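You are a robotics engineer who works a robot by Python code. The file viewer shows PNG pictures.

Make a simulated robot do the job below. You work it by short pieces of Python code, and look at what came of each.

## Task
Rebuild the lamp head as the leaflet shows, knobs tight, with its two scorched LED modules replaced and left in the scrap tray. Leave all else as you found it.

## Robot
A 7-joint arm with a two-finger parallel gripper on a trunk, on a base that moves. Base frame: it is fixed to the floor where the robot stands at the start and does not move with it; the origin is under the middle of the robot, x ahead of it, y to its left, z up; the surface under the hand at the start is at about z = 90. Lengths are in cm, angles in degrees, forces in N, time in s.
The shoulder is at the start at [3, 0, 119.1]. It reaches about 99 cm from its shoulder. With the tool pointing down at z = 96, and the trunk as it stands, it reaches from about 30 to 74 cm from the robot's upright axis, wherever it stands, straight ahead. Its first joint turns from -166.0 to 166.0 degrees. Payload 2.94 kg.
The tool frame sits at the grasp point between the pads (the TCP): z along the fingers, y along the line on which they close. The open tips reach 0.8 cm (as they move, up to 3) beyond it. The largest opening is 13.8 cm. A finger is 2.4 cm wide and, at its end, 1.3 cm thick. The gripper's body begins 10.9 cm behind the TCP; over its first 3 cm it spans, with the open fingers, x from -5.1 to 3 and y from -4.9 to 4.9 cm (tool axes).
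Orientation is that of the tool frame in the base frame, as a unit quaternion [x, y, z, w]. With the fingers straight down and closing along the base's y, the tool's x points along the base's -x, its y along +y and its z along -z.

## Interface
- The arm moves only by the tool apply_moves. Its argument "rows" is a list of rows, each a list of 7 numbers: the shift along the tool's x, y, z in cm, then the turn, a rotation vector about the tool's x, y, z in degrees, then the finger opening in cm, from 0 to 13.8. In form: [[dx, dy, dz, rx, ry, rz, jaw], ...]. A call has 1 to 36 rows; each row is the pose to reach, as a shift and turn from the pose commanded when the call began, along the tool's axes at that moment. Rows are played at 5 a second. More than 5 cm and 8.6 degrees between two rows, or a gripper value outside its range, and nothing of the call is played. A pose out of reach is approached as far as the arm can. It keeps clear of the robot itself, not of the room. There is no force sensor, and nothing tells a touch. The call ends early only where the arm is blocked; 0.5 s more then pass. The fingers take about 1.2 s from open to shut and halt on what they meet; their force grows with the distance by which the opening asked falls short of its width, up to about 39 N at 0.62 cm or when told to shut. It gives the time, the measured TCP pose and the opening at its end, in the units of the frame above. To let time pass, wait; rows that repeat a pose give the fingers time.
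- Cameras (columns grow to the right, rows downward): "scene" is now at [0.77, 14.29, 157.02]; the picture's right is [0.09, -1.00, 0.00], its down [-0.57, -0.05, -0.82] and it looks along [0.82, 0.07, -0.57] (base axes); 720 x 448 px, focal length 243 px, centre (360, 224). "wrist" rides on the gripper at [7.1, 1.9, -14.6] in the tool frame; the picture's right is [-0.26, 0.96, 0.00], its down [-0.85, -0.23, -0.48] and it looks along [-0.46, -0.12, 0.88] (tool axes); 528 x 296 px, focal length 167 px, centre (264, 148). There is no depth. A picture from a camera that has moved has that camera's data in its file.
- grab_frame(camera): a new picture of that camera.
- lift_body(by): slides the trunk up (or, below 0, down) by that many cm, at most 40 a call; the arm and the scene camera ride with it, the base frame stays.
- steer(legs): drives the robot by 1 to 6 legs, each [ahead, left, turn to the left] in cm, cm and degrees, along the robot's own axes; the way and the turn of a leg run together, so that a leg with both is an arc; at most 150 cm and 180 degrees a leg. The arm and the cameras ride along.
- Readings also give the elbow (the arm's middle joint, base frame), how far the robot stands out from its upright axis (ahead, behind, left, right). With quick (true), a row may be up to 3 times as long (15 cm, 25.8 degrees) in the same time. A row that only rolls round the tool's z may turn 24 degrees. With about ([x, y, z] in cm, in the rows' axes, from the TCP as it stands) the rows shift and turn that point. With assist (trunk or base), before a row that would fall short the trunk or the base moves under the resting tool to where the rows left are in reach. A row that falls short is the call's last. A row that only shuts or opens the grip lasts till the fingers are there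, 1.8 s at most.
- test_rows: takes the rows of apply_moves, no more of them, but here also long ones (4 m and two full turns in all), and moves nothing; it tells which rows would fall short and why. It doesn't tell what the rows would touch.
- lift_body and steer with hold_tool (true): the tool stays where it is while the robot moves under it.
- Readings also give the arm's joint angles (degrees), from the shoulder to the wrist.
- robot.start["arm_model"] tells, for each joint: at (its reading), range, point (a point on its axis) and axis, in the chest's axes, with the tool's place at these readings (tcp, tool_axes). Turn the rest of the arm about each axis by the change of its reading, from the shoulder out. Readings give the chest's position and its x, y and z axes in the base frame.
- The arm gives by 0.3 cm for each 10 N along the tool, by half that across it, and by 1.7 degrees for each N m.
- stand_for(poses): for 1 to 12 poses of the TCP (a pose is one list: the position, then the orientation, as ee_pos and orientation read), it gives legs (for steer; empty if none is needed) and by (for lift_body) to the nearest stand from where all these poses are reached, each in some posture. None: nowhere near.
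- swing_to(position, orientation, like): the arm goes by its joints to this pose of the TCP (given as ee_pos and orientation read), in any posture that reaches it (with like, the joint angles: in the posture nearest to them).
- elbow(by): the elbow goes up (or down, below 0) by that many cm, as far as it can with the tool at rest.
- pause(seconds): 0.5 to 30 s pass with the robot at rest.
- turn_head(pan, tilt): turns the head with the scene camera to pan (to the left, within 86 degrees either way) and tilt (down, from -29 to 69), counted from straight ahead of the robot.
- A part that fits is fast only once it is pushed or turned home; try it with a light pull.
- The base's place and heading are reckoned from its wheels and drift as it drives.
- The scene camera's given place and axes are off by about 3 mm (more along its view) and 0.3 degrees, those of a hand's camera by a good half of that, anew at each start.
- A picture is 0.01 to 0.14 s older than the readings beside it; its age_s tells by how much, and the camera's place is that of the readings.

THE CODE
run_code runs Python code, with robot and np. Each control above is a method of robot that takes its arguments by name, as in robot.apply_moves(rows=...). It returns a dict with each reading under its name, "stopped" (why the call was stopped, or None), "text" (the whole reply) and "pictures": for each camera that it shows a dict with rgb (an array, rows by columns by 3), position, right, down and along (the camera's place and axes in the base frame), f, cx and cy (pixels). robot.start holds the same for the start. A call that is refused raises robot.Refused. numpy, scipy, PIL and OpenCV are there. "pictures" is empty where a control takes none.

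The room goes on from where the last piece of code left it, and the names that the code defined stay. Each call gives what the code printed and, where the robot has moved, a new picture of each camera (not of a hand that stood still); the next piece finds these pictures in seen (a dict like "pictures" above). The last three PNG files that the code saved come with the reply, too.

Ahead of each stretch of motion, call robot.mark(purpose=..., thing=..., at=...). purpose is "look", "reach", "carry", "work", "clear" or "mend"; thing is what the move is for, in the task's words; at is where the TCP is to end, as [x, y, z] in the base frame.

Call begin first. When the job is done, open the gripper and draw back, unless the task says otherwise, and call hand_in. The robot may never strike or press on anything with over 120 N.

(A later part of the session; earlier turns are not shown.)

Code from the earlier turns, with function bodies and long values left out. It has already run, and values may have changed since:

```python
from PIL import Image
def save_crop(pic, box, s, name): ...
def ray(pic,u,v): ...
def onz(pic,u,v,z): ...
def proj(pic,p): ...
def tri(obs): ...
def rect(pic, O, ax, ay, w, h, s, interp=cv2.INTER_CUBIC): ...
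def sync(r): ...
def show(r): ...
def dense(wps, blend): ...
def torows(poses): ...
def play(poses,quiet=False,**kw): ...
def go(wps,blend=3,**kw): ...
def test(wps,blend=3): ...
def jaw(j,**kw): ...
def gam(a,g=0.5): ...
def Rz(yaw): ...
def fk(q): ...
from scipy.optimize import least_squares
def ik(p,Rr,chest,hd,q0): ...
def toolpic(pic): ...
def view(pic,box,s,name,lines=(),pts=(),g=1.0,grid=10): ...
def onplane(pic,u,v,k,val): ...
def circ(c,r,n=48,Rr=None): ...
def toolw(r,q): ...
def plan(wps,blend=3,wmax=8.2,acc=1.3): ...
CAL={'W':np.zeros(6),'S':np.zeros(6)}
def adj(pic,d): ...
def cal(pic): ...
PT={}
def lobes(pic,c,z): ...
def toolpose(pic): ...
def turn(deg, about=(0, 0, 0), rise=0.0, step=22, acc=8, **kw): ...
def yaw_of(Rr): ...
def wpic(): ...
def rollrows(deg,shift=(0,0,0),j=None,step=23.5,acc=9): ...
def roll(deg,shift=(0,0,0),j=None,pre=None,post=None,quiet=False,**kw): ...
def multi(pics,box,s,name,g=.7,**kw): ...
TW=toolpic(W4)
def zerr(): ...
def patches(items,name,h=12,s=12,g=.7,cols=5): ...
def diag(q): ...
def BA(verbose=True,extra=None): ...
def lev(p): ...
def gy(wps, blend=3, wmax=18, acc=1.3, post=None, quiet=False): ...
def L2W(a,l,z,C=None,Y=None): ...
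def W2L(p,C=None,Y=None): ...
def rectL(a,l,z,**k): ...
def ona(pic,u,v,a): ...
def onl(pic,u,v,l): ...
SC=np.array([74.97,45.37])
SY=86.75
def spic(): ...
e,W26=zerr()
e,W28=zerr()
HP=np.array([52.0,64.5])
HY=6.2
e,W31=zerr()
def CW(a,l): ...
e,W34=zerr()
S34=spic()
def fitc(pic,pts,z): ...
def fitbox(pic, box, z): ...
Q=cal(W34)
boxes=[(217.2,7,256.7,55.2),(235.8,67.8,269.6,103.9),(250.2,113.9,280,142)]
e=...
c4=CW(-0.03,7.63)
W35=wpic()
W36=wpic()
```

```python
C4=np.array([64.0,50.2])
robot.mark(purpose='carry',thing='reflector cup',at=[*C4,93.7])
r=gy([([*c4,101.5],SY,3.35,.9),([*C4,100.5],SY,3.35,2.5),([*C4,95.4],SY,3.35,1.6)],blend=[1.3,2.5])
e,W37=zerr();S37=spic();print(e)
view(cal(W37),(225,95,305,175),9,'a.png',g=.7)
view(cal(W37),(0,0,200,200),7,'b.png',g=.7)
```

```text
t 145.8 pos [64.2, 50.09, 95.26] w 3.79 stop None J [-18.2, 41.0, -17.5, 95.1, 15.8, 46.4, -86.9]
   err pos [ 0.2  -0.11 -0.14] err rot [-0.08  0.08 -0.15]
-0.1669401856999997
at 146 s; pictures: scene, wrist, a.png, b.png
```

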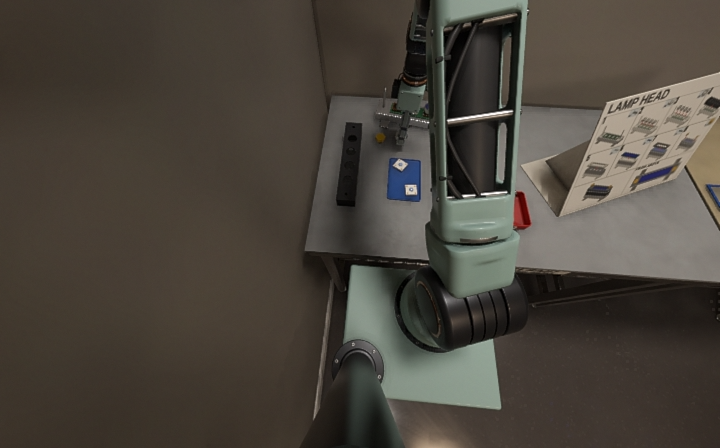

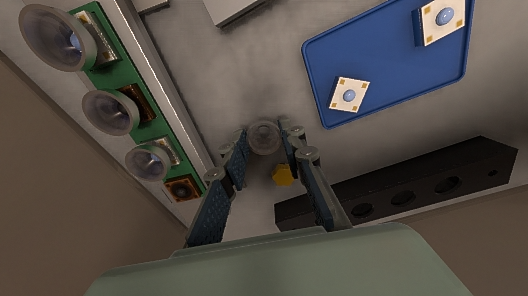

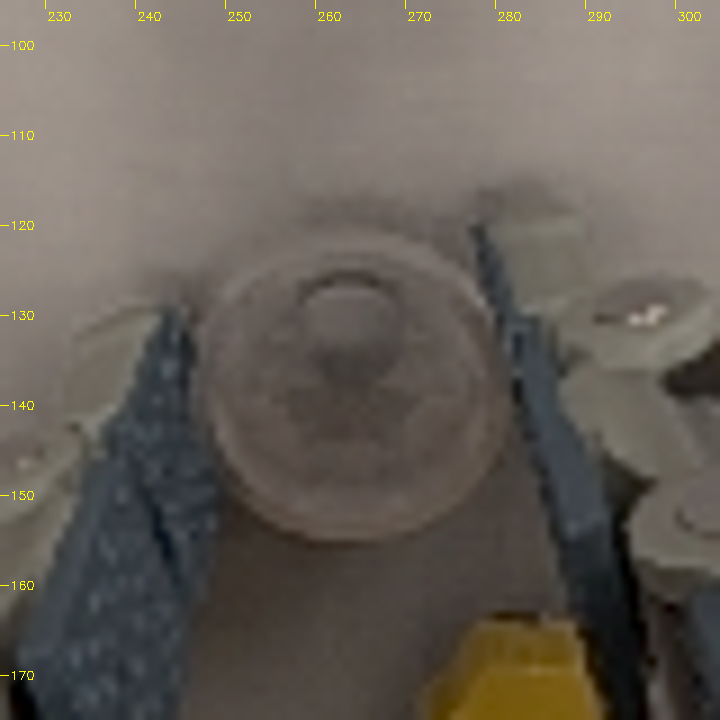

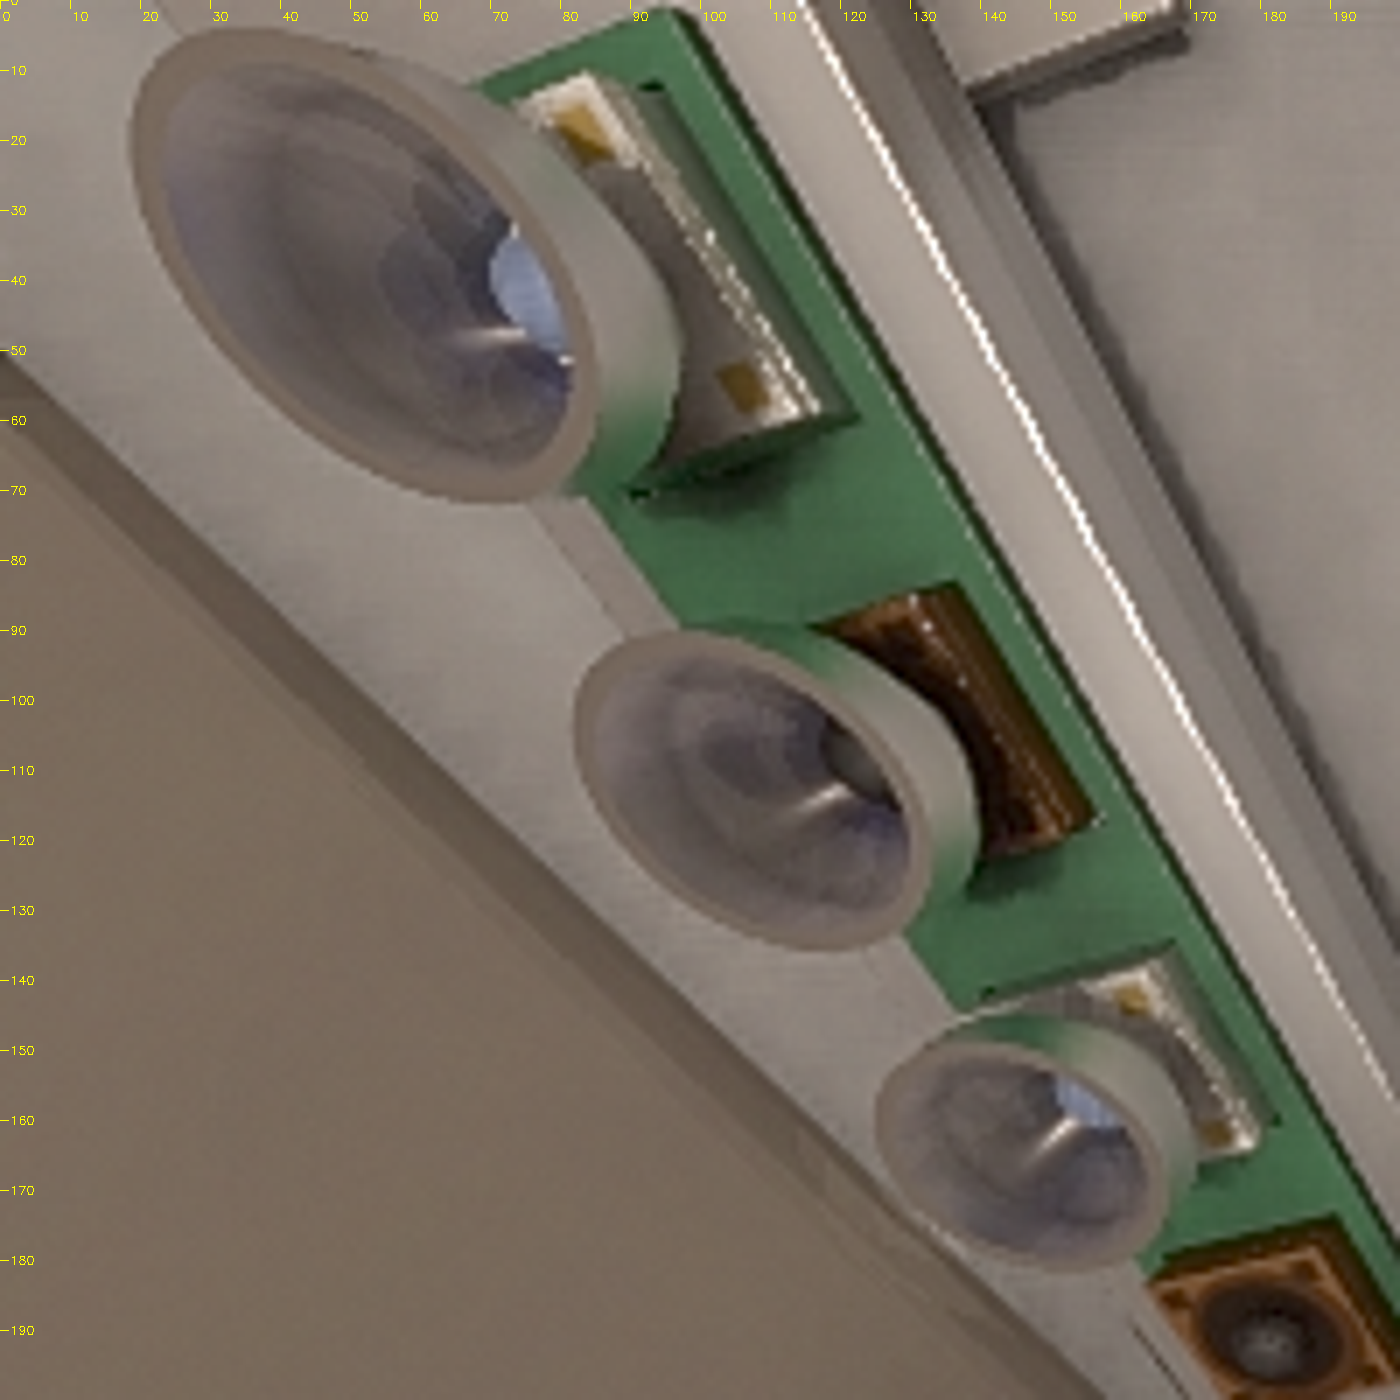

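```python
r=gy([([*C4,93.75],SY,3.35,.5)]);e,W38=zerr();print(e)
view(cal(W38),(130,140,230,220),14,'a.png',g=.7)
view(cal(W38),(0,0,180,140),8,'b.png',g=.7)
multi([W36,W37,W38],(240,110,290,165),9,'c.png')
```

```text
t 146.9 pos [64.19, 50.23, 93.72] w 3.79 stop None J [-17.7, 42.6, -16.8, 95.2, 16.1, 44.5, -87.1]
   err pos [ 0.19  0.03 -0.03] err rot [-0.08 -0.08 -0.15]
-0.08039169405000735
at 147 s; pictures: scene, wrist, a.png, b.png, c.png
```

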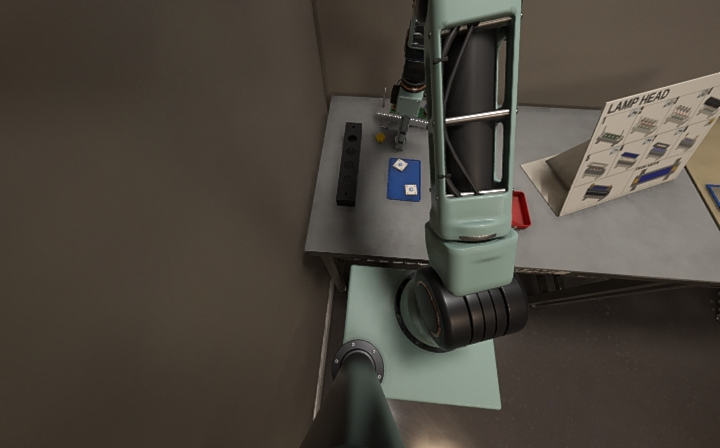

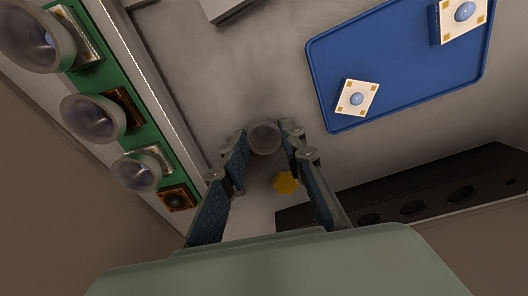

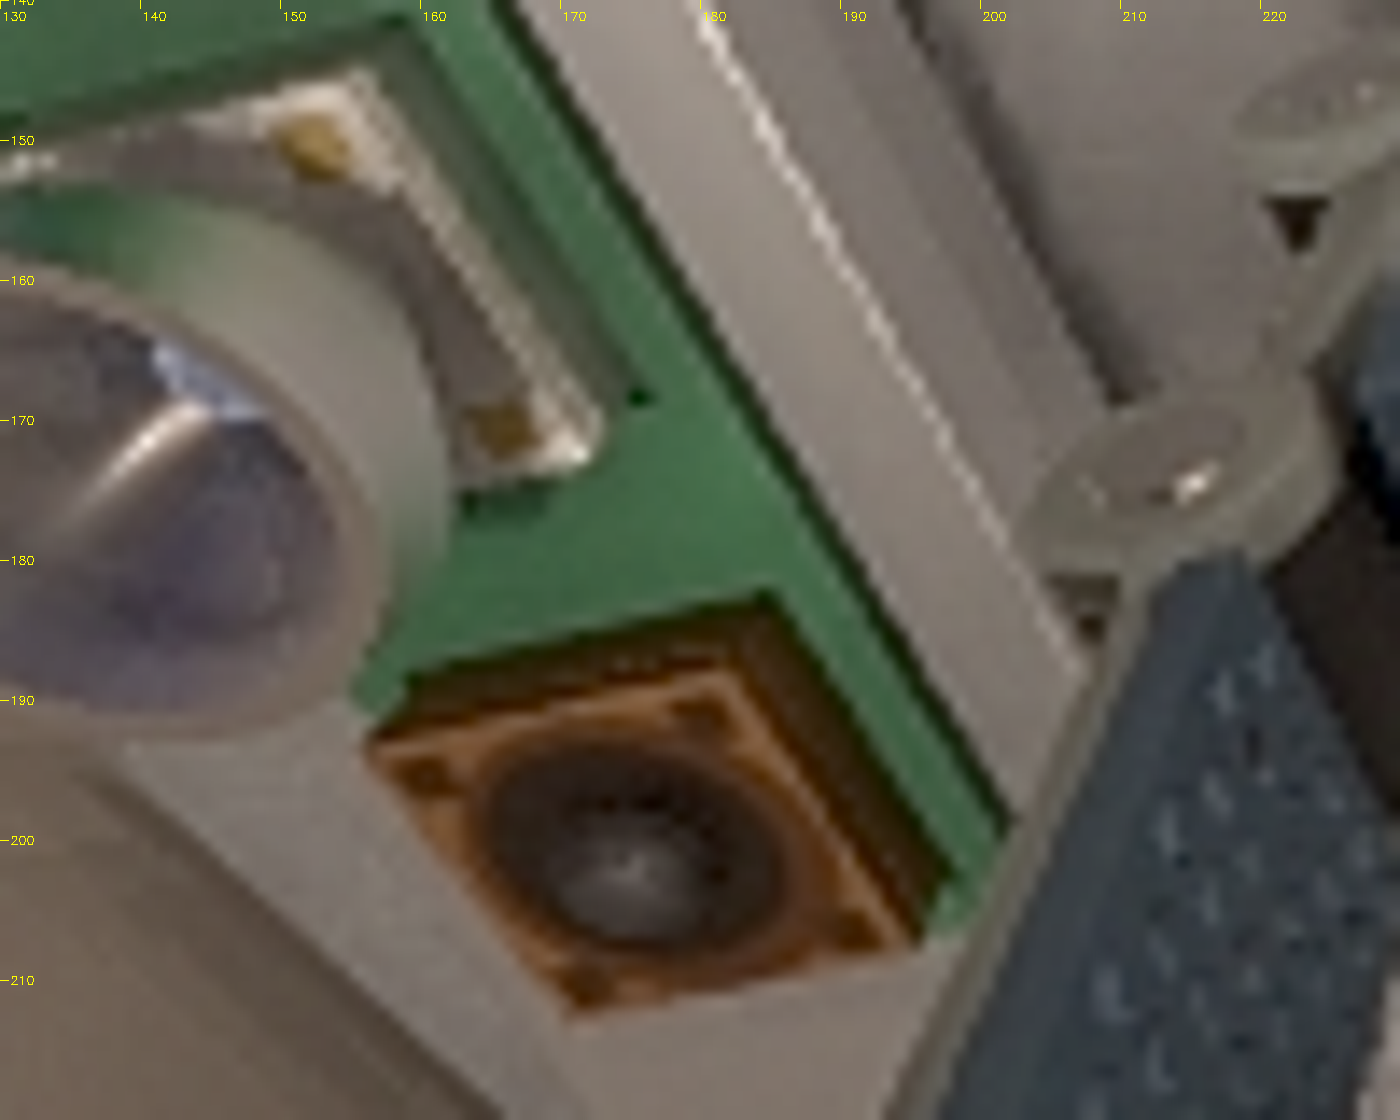

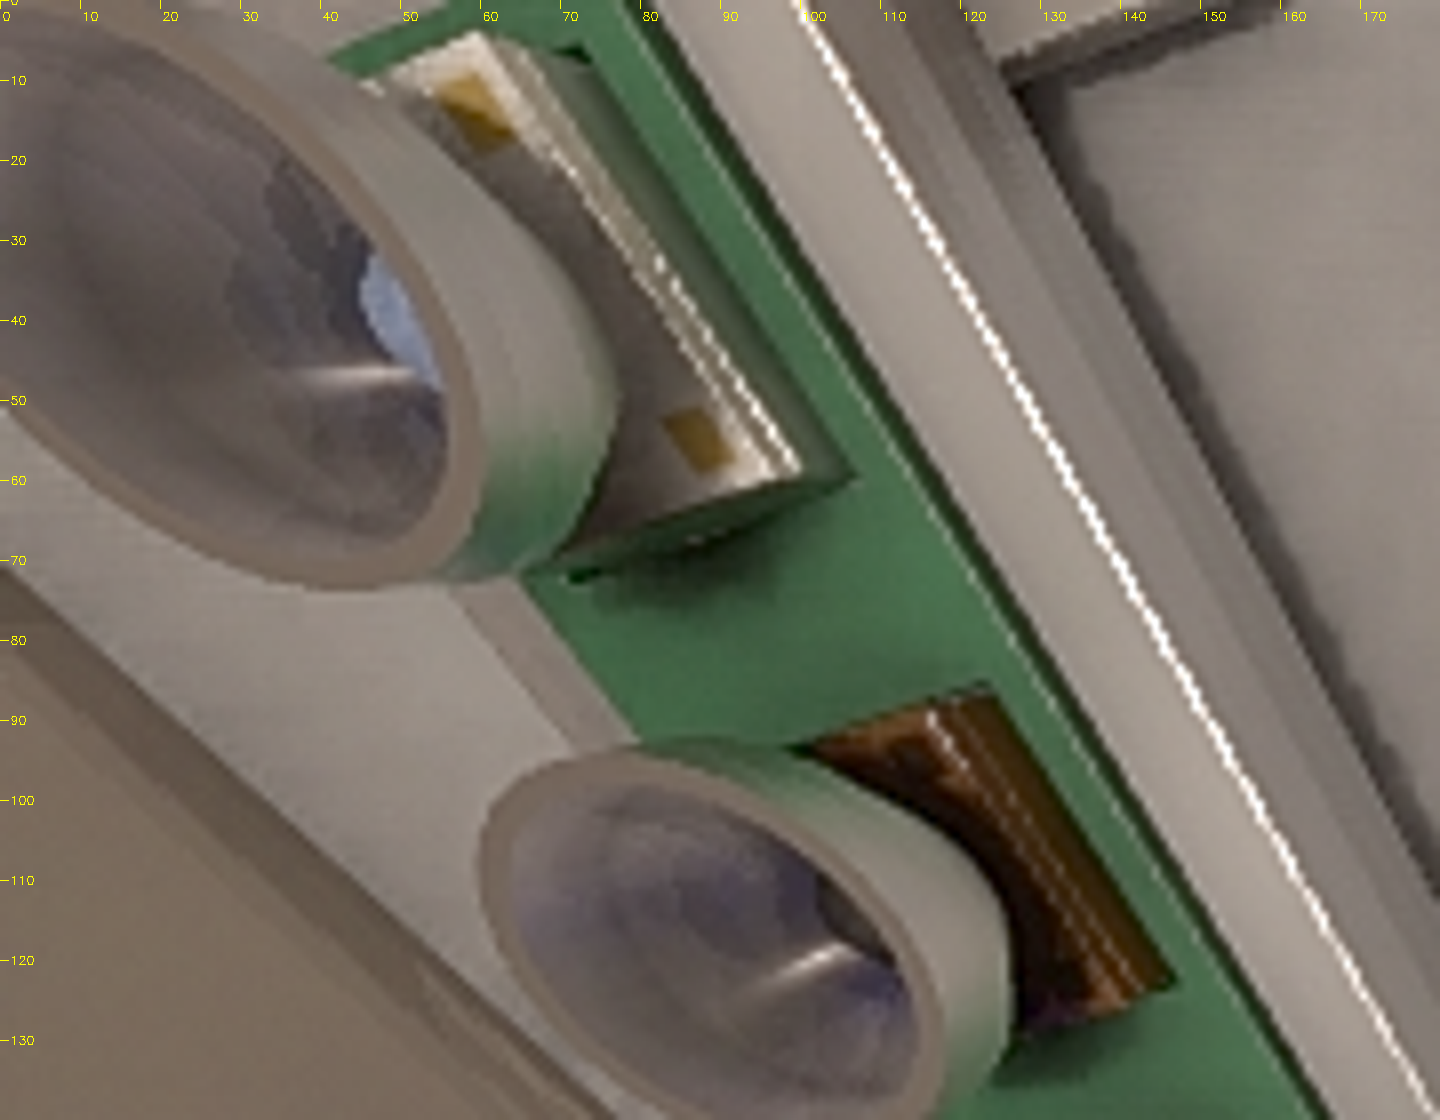

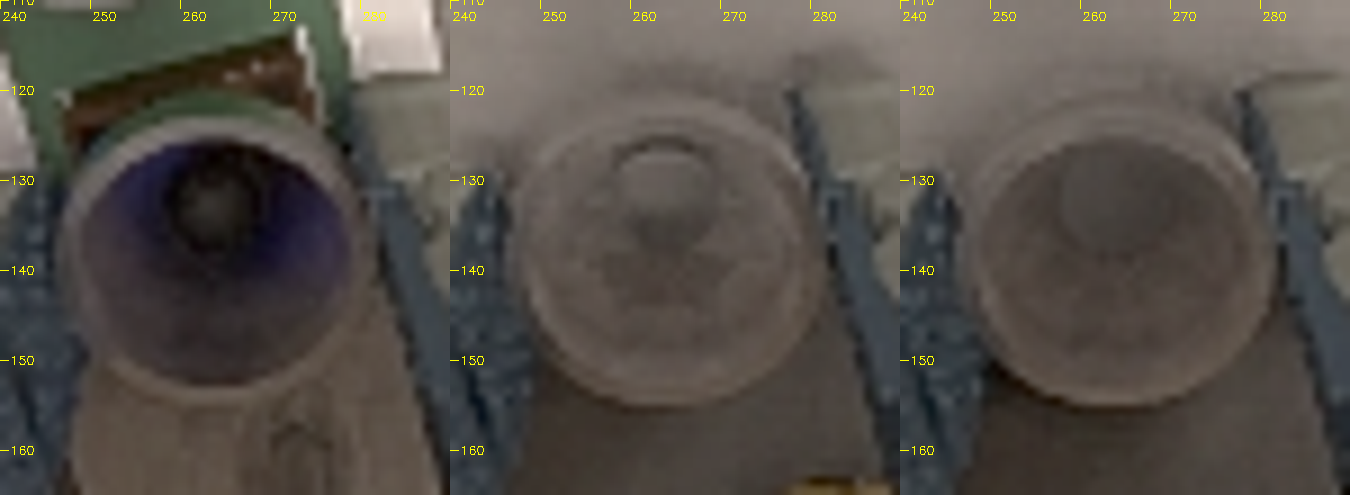

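```python
Q=cal(W38)
cs=[(155.8,193.2),(182.3,187.7),(196,207.3),(170.5,213.2)]
for z in (94.6,94.8,95.0): 
    q=np.array([W2L(onz(Q,u,v,z)) for u,v in cs]);print(z,q.mean(0),np.linalg.norm(q-np.roll(q,1,0),axis=1))
print(W2L(tri([(Q,155.8,193.2),(cal(W35),247,124)])[0]),W2L(tri([(Q,182.3,187.7),(cal(W35),274.5,117.3)])[0]))
def below(pic,top,u,v):
    o,d=ray(pic,u,v);s=((top-o)[:2]@d[:2])/(d[:2]@d[:2]);return o+s*d
t=onz(Q,182.3,187.7,94.8);print('board level',W2L(t),W2L(below(Q,t,185,182)))
t=onz(Q,95.5,61,94.8);print('mod1 corner',W2L(t),W2L(below(Q,t,107.3,59.5)))
Q=cal(W31);t=onz(Q,157.3,161.5,91.82);print('spare bottom',below(Q,t,162,157));t=onz(Q,129,154,91.82);print(below(Q,t,136,150))
```

```text
94.6 [ 0.11  7.93 94.6 ] [3.23 3.17 3.08 3.34]
94.8 [-0.08  7.77 94.8 ] [3.19 3.12 3.03 3.3 ]
95.0 [-0.27  7.6  95.  ] [3.14 3.08 2.99 3.25]
[ 1.46  6.27 94.81] [-1.72  6.3  94.87]
board level [-1.64  6.24 94.8 ] [-1.59  6.18 93.94]
mod1 corner [-1.43 -6.07 94.8 ] [-1.45 -6.15 93.73]
spare bottom [53.75 51.23 90.78]
[52.34 48.45 90.72]
at 147 s; pictures: none, as the robot has not moved
```

```python
robot.mark(purpose='clear',thing='reflector cup',at=[*C4,98])
jaw(5.0,quiet=True);W39=wpic()
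c2=CW(-0.03,-2.52)
robot.mark(purpose='reach',thing='reflector cup over the second scorched module',at=[*c2,98.4])
r=gy([([*C4,98],SY,5.0,1.8),([67,48,102.5],SY,5.0,2.8),([*c2,102.5],SY,5.0,2.8),([*c2,98.4],SY,4.9,1.2)],blend=[1.5,3,2.0]);W40=wpic()
multi([W35,W40,W39],(235,100,295,170),9,'a.png')
```

```text
t 150.3 pos [74.88, 42.76, 98.21] w 5.0 stop None J [-7.2, 52.6, -19.0, 67.2, 16.9, 62.8, -93.1]
   err pos [ 0.08 -0.1  -0.19] err rot [-0.08  0.08 -0.15]
at 150 s; pictures: scene, wrist, a.png
```

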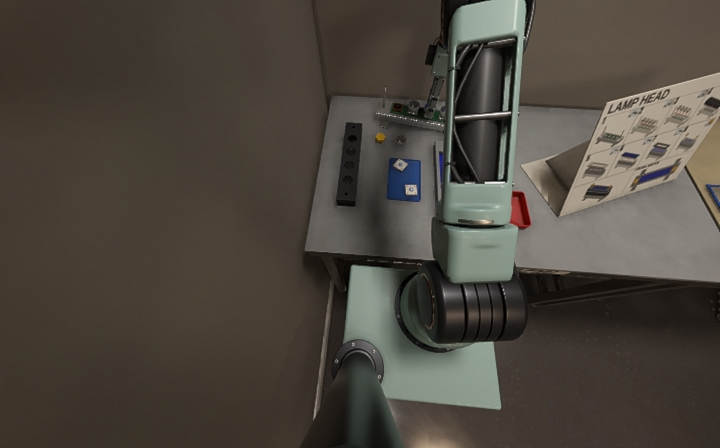

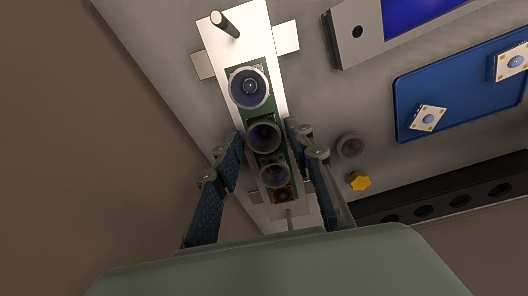

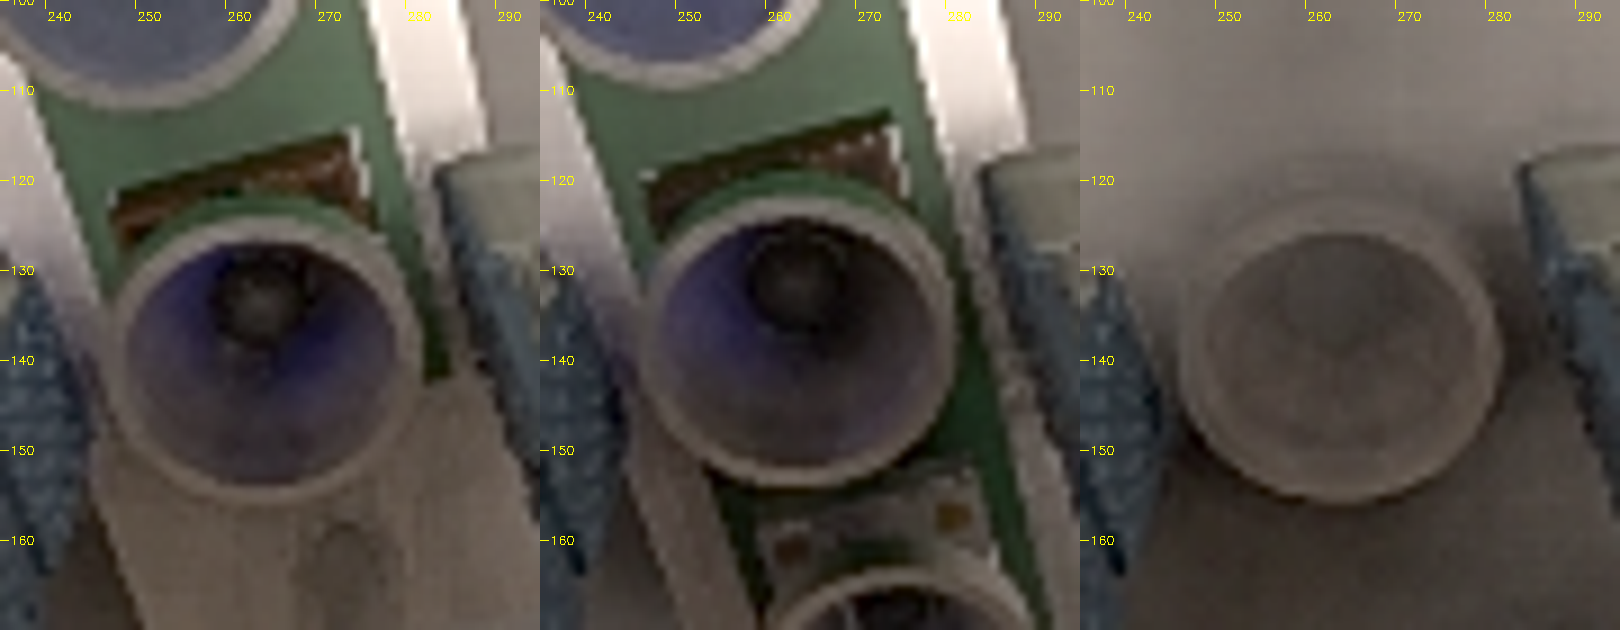

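```python
r=jaw(3.35);W41=wpic()
C2=np.array([64.0,44.8])
robot.mark(purpose='carry',thing='reflector cup',at=[*C2,93.75])
r=gy([([*c2,101.8],SY,3.35,.9),([*C2,100.5],SY,3.35,2.5),([*C2,94.8],SY,3.35,1.8),([*C2,93.75],SY,3.35,.5)],blend=[1.3,2.5,0])
e,W42=zerr();print(e)
multi([W41,W42],(235,100,295,170),9,'a.png')
view(cal(W42),(0,20,220,240),6.5,'b.png',g=.7)
```

```text
t 151.1 pos [74.86, 42.85, 98.4] w 3.76 stop None J [-7.2, 52.5, -19.0, 67.2, 16.9, 62.9, -93.1]
   err pos [ 0.06 -0.01  0.  ] err rot [-0.08  0.08 -0.15]
t 154.2 pos [64.18, 44.72, 93.71] w 3.76 stop None J [-12.8, 41.7, -17.8, 97.1, 17.1, 43.8, -93.8]
   err pos [ 0.18 -0.08 -0.04] err rot [-0.08  0.08 -0.15]
-0.06461915745001079
at 154 s; pictures: scene, wrist, a.png, b.png
```

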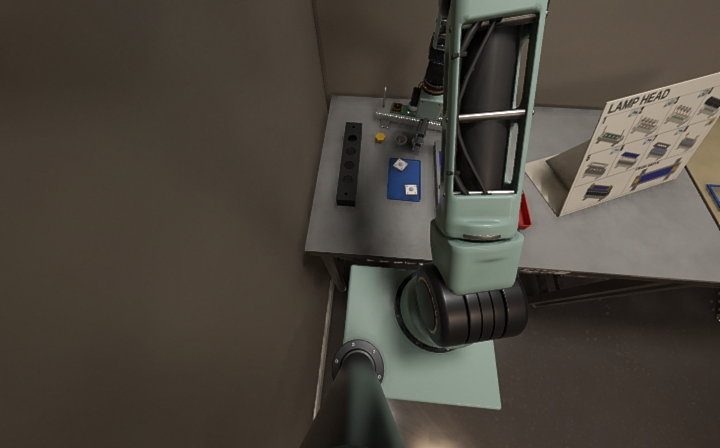

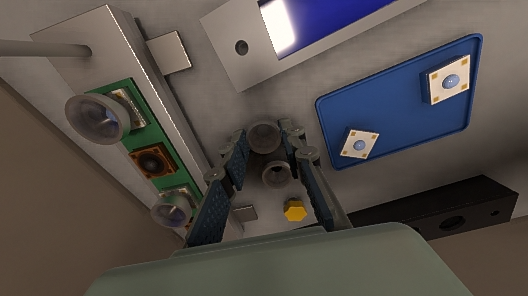

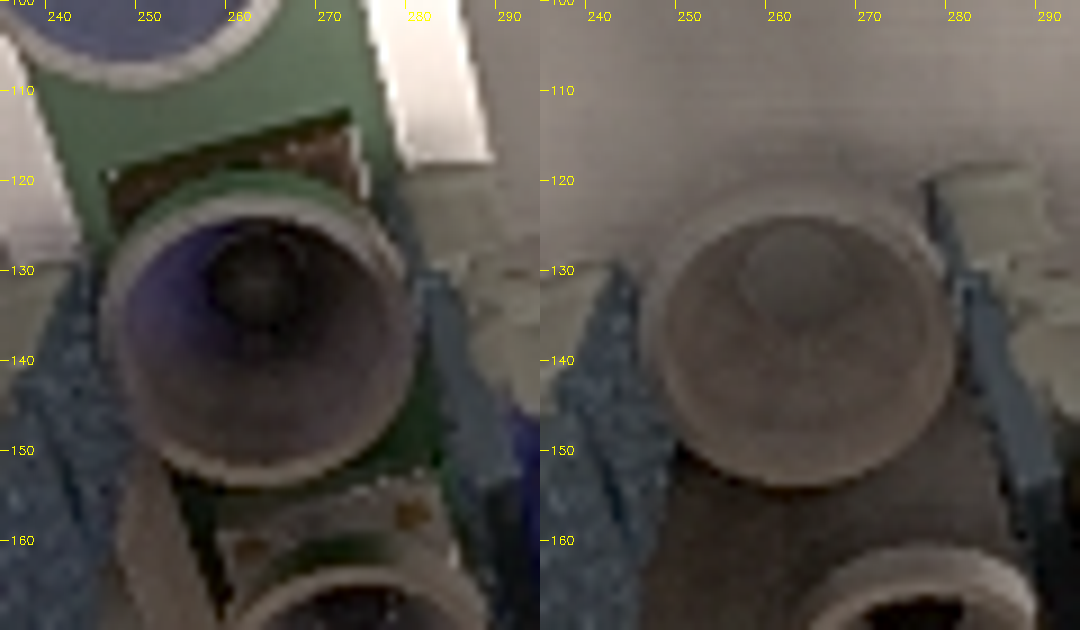

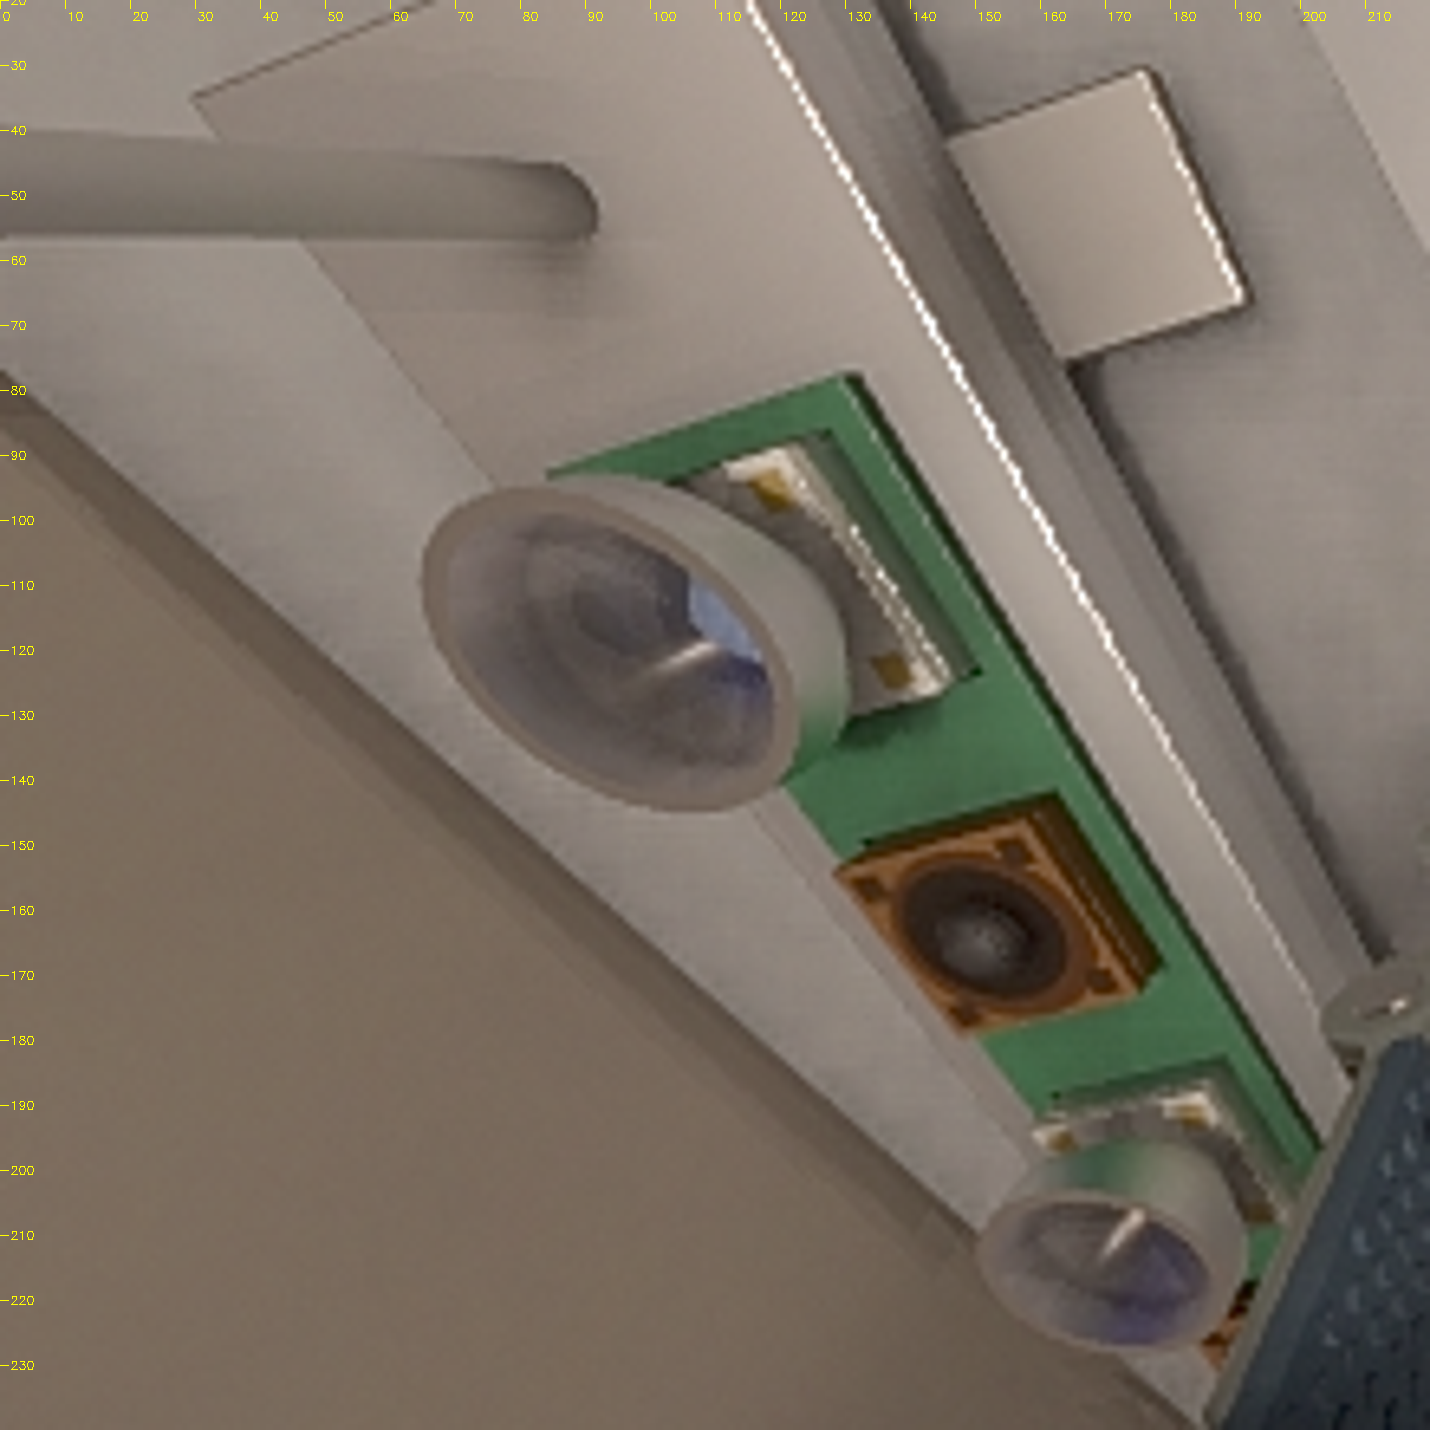

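```python
robot.mark(purpose='clear',thing='reflector cup',at=[*C2,98])
jaw(5.0,quiet=True);W43=wpic()
s2=CW(-0.03,-2.62)
robot.mark(purpose='reach',thing='second scorched LED module',at=[*s2,96.92])
r=gy([([*C2,98],SY,5.0,1.8),([67,44.2,101.5],SY,4.6,2.8),([*s2,101.5],SY,4.4,2.8),([*s2,96.92],SY,4.3,1.0)],blend=[1.5,3,2.0]);e,W44=zerr()
T=adj(TW,CAL['W'])
def sq(c,z,h=1.6,ang=0):
    a=np.radians(ang+45+90*np.arange(5));return np.stack([c[0]+h*2**.5*np.cos(a),c[1]+h*2**.5*np.sin(a),np.full(5,z)],1)
def tv(pic): return dict(T,rgb=pic['rgb'])
view(tv(W44),(230,100,300,170),16,'a.png',g=.6,lines=[sq((0,0),1.93)])
```

```text
t 157.7 pos [74.92, 42.81, 96.52] w 4.43 stop None J [-6.8, 53.5, -18.2, 67.8, 16.7, 61.0, -93.1]
   err pos [ 0.12  0.05 -0.4 ] err rot [-0.08 -0.08 -0.15]
at 158 s; pictures: scene, wrist, a.png
```

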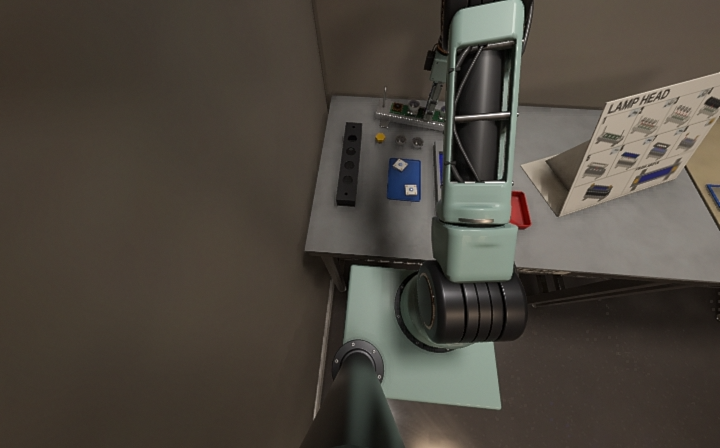

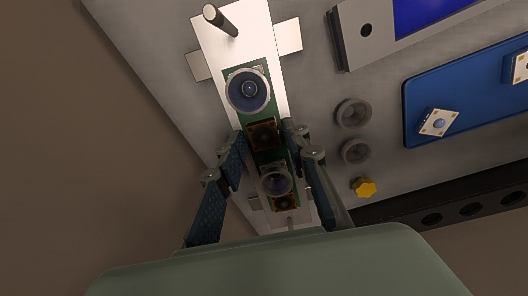

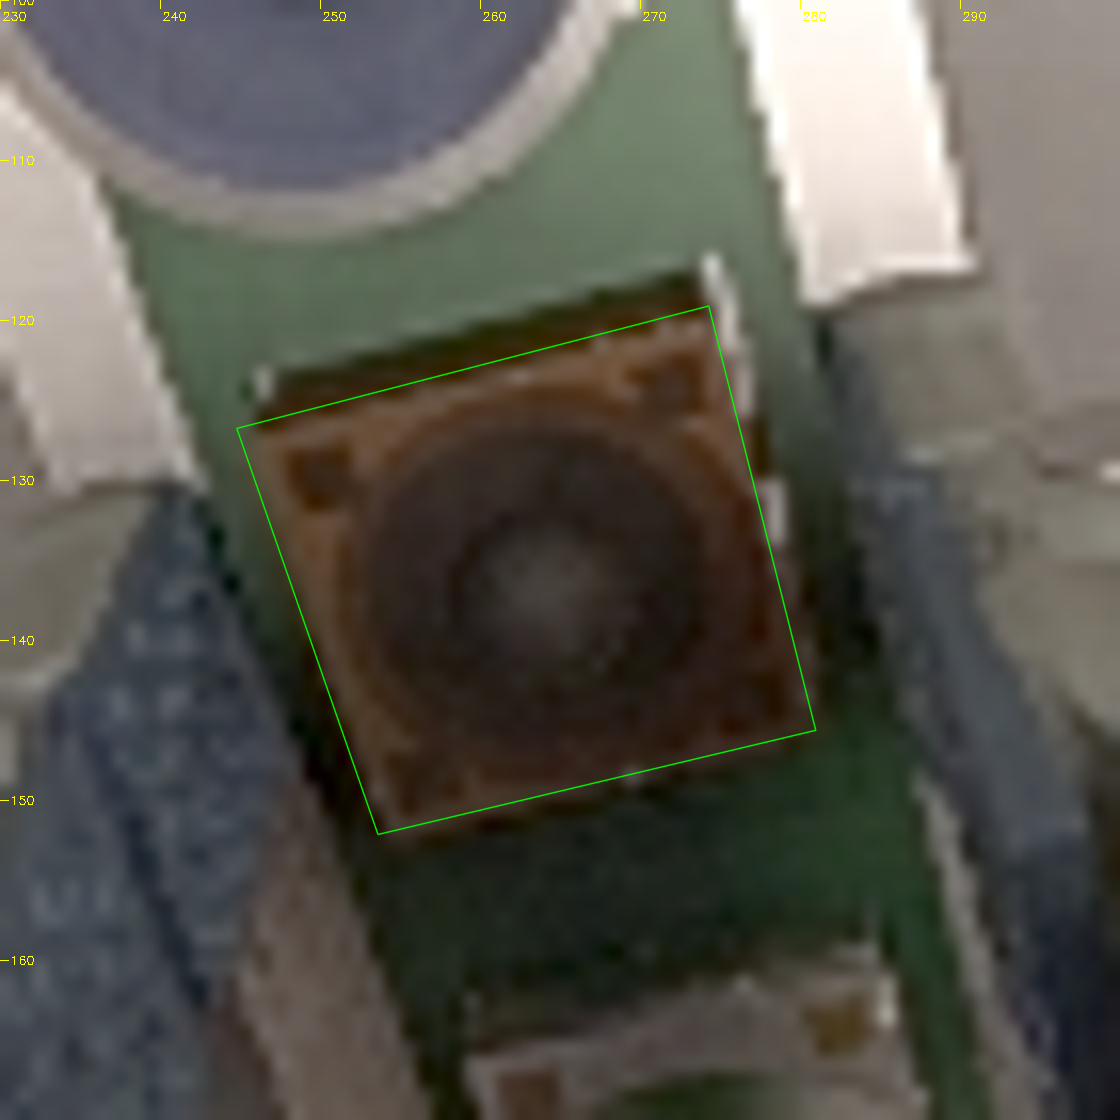

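```python
print(e,toolpose(W44)[0])
r=jaw(0);e,W45=zerr();print(e)
if r['width']<3.5:
    robot.mark(purpose='work',thing='second scorched LED module: pull out',at=[*s2,98])
    r=gy([([*s2,97.7],SY,0,.3)]);e,W46=zerr();print(e)
    Image.fromarray(np.concatenate([view(tv(w),(235,105,295,165),12,None,g=.6,lines=[sq((0,0),1.93)]) for w in (W45,W46)],1)).save('a.png')
```

```text
-0.27527883890000737 [75.08 42.77 96.77]
t 158.5 pos [74.97, 42.68, 96.71] w 3.21 stop None J [-6.8, 53.4, -18.1, 67.9, 16.7, 61.0, -93.1]
   err pos [ 0.17 -0.08 -0.21] err rot [-0.   -0.16 -0.15]
-0.15308485059999555
t 159.4 pos [74.9, 42.8, 97.54] w 3.21 stop None J [-6.8, 52.8, -18.2, 67.7, 16.4, 61.8, -93.0]
   err pos [ 0.1   0.04 -0.16] err rot [-0.   -0.16 -0.15]
-0.1838275751999987
at 159 s; pictures: scene, wrist, a.png
```

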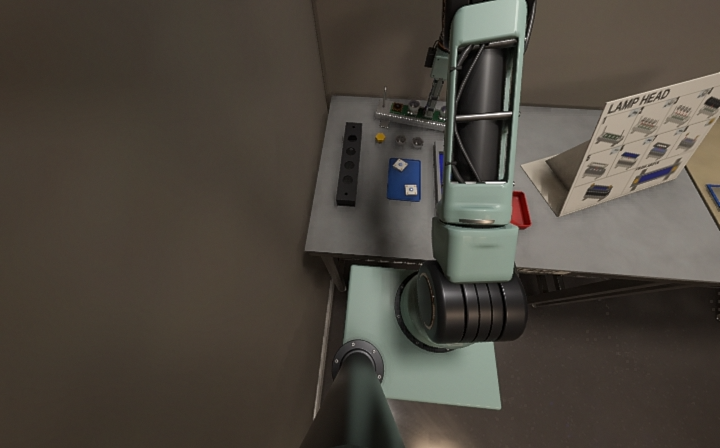

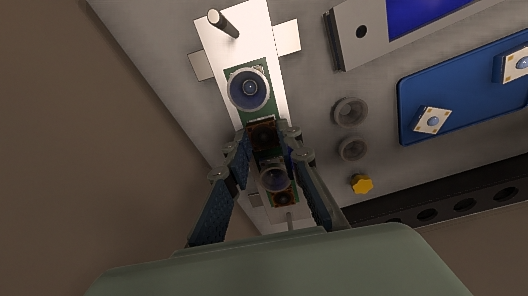

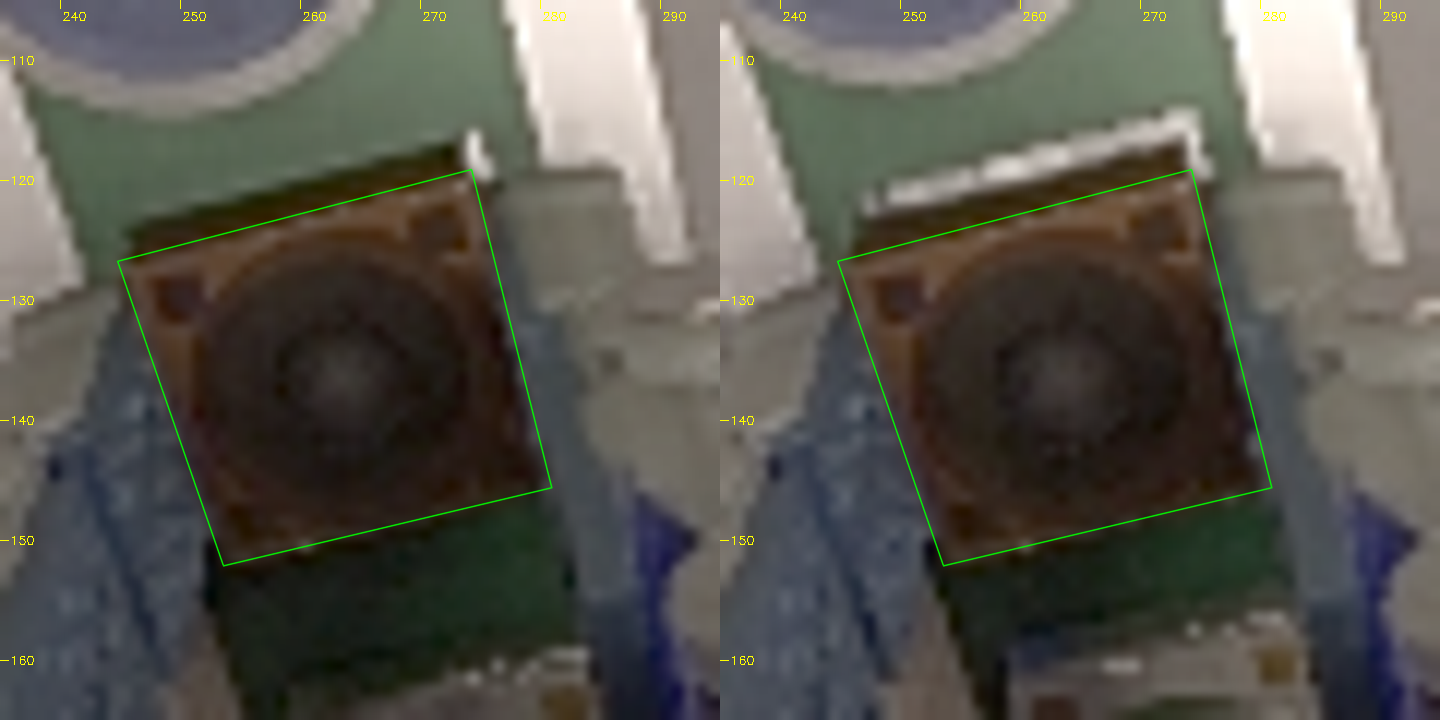

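```python
Q=cal(W26);print('tray rim',[onz(Q,u,v,92.8) for u,v in [(103,3),(190,137),(62,170)]])
m1c=[(343,64.5),(382,50),(384,88),(347.5,100)]
view(Q,(330,35,430,180),9,'b.png',g=.8)
TA=np.array([45.0,22.8])
robot.mark(purpose='carry',thing='second scorched LED module',at=[*TA,93.7])
r=gy([([*s2,102.5],SY,0,1.4),([*TA,101.5],95,0,3.8),([*TA,94.7],95,0,2.0),([*TA,93.7],95,0,.5)],blend=[2.2,3.5,0])
e,W47=zerr();S47=spic();print(e)
view(cal(S47),(365,70,465,140),12,'a.png',g=.7)
```

```text
tray rim [array([38.28, 25.72, 92.8 ]), array([49.07, 28.  , 92.8 ]), array([50.7 , 12.54, 92.8 ])]
t 163.6 pos [45.14, 22.76, 93.84] w 3.21 stop None J [16.5, 25.3, -18.9, 128.9, 17.7, 27.9, -138.2]
   err pos [ 0.14 -0.04  0.14] err rot [-0.07 -0.25 -0.22]
0.10360386645000119
at 164 s; pictures: scene, wrist, b.png, a.png
```

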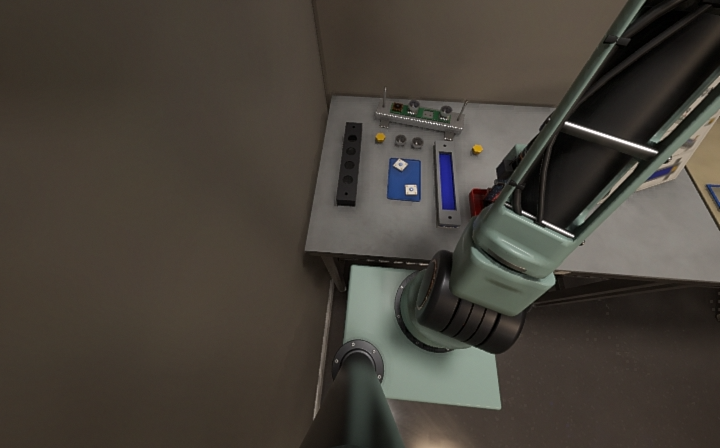

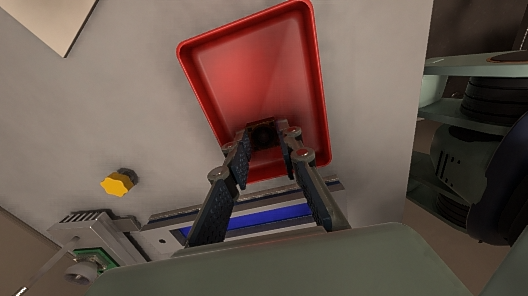

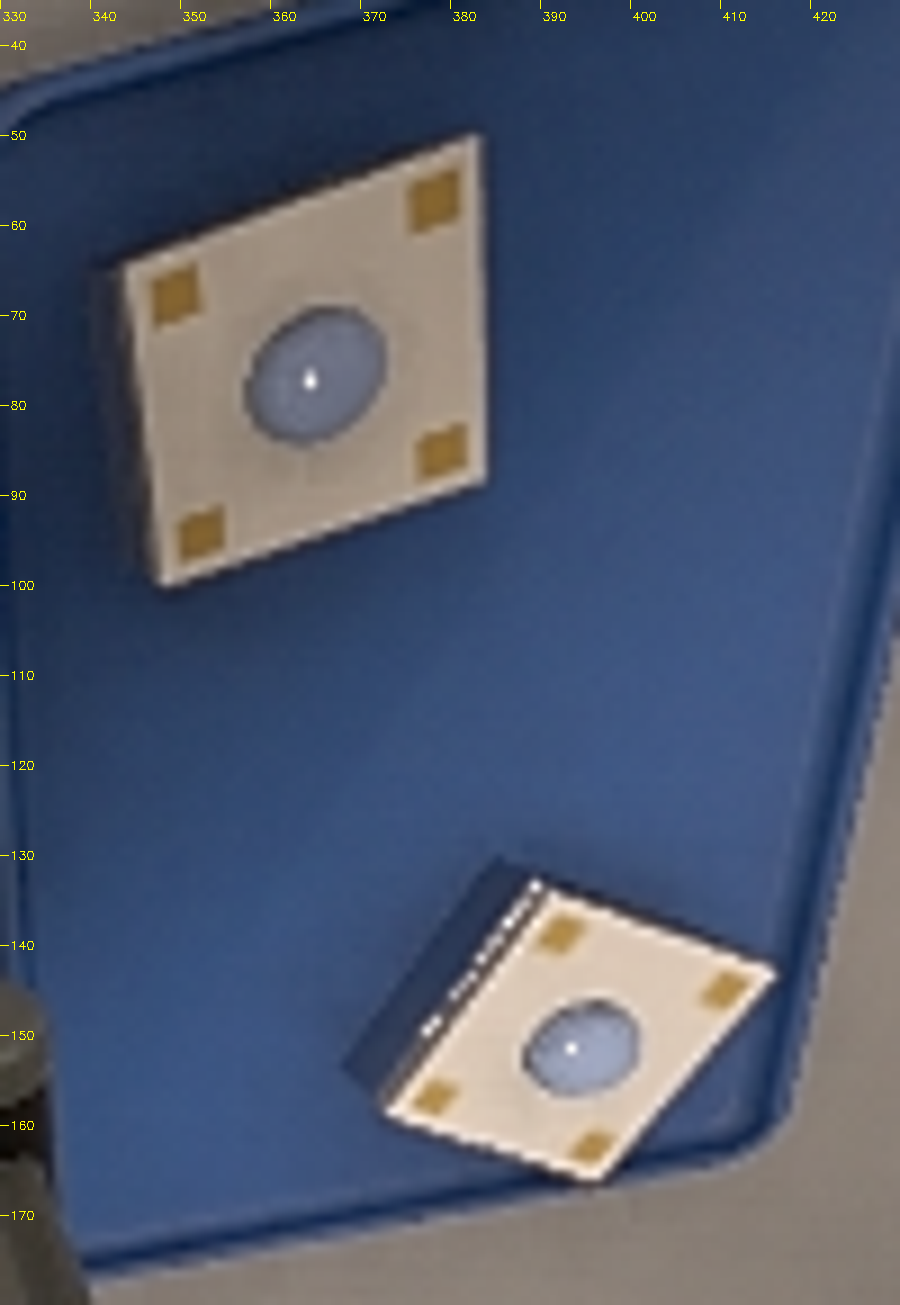

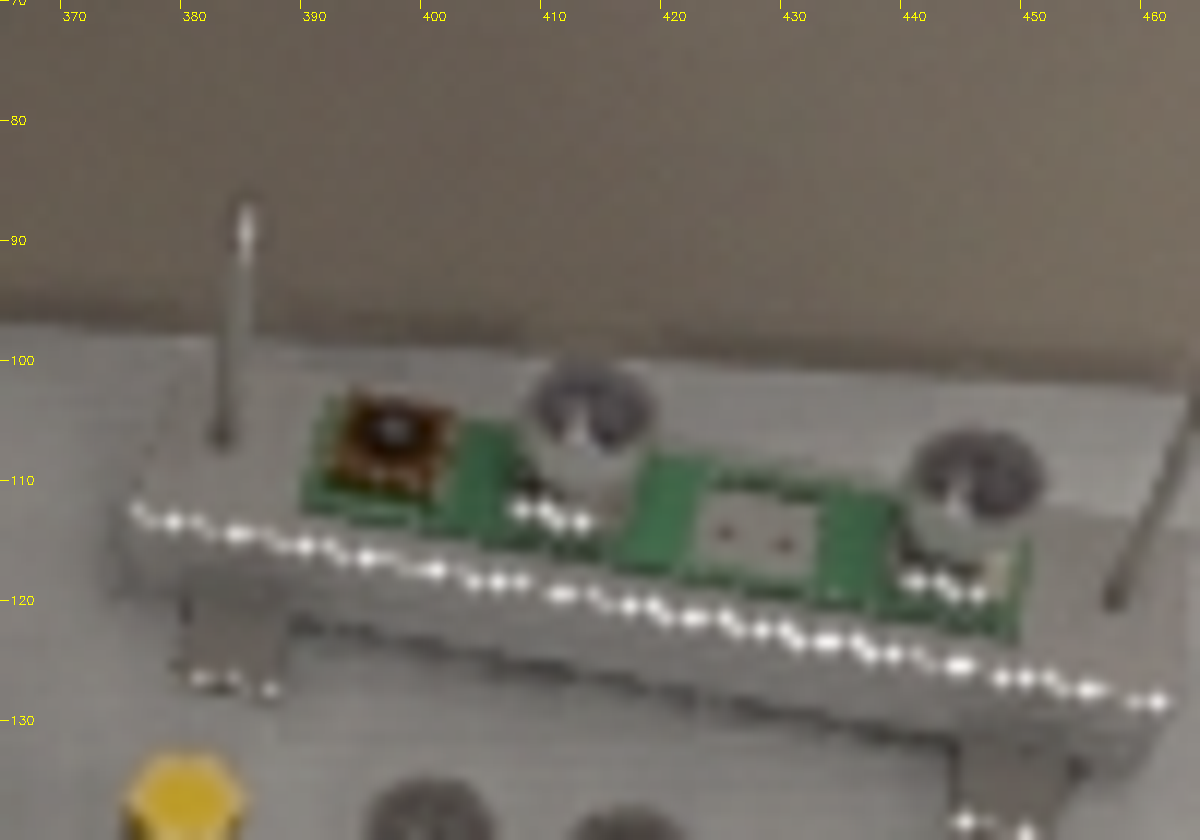

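```python
def sqfit(pic,cs,z):
    q=np.array([onz(pic,u,v,z) for u,v in cs]);m=q.mean(0);d=q-m
    return m,np.linalg.norm(q-np.roll(q,1,0),axis=1),np.degrees(np.angle(-np.exp(4j*np.arctan2(d[:,1],d[:,0])).sum()))/4
m,ss,a1=sqfit(cal(W26),[(343.8,64.3),(383.2,49.7),(384,88.5),(347.5,100.3)],91.82);print(m,ss,a1)
m_,ss,a2=sqfit(cal(W26),[(390.7,133.7),(416.5,143),(396.5,166.7),(372.5,158.7)],91.82);print(m_,ss,a2)
M1=(m[:2]+PT['m1'][:2])/2-[0.12,0];Y1=90+a1
robot.mark(purpose='clear',thing='second scorched LED module',at=[*TA,99])
jaw(4.5,quiet=True);W48=wpic()
robot.mark(purpose='reach',thing='spare LED module',at=[*M1,93.85])
r=gy([([*TA,100],95,4.5,2.2),([*M1,100],Y1,4.5,3.8),([*M1,93.85],Y1,4.4,1.4)],blend=[2.5,3]);e,W49=zerr();print(e)
Image.fromarray(np.concatenate([view(tv(w),(235,105,295,165),12,None,g=.7,lines=[sq((0,0),1.93)]) for w in (W48,W49)],1)).save('a.png')
```

```text
[46.23 44.95 91.82] [3.23 3.22 3.27 3.28] 10.450572362851865
[54.58 49.14 91.82] [3.23 3.36 3.25 3.33] -27.273268055096
t 167.5 pos [46.12, 44.93, 93.7] w 4.5 stop None J [-15.2, 22.3, -13.3, 133.5, 11.7, 25.3, -102.3]
   err pos [ 0.04 -0.05 -0.15] err rot [-0.18  0.15  0.1 ]
-0.1180745725999941
at 168 s; pictures: scene, wrist, a.png
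```

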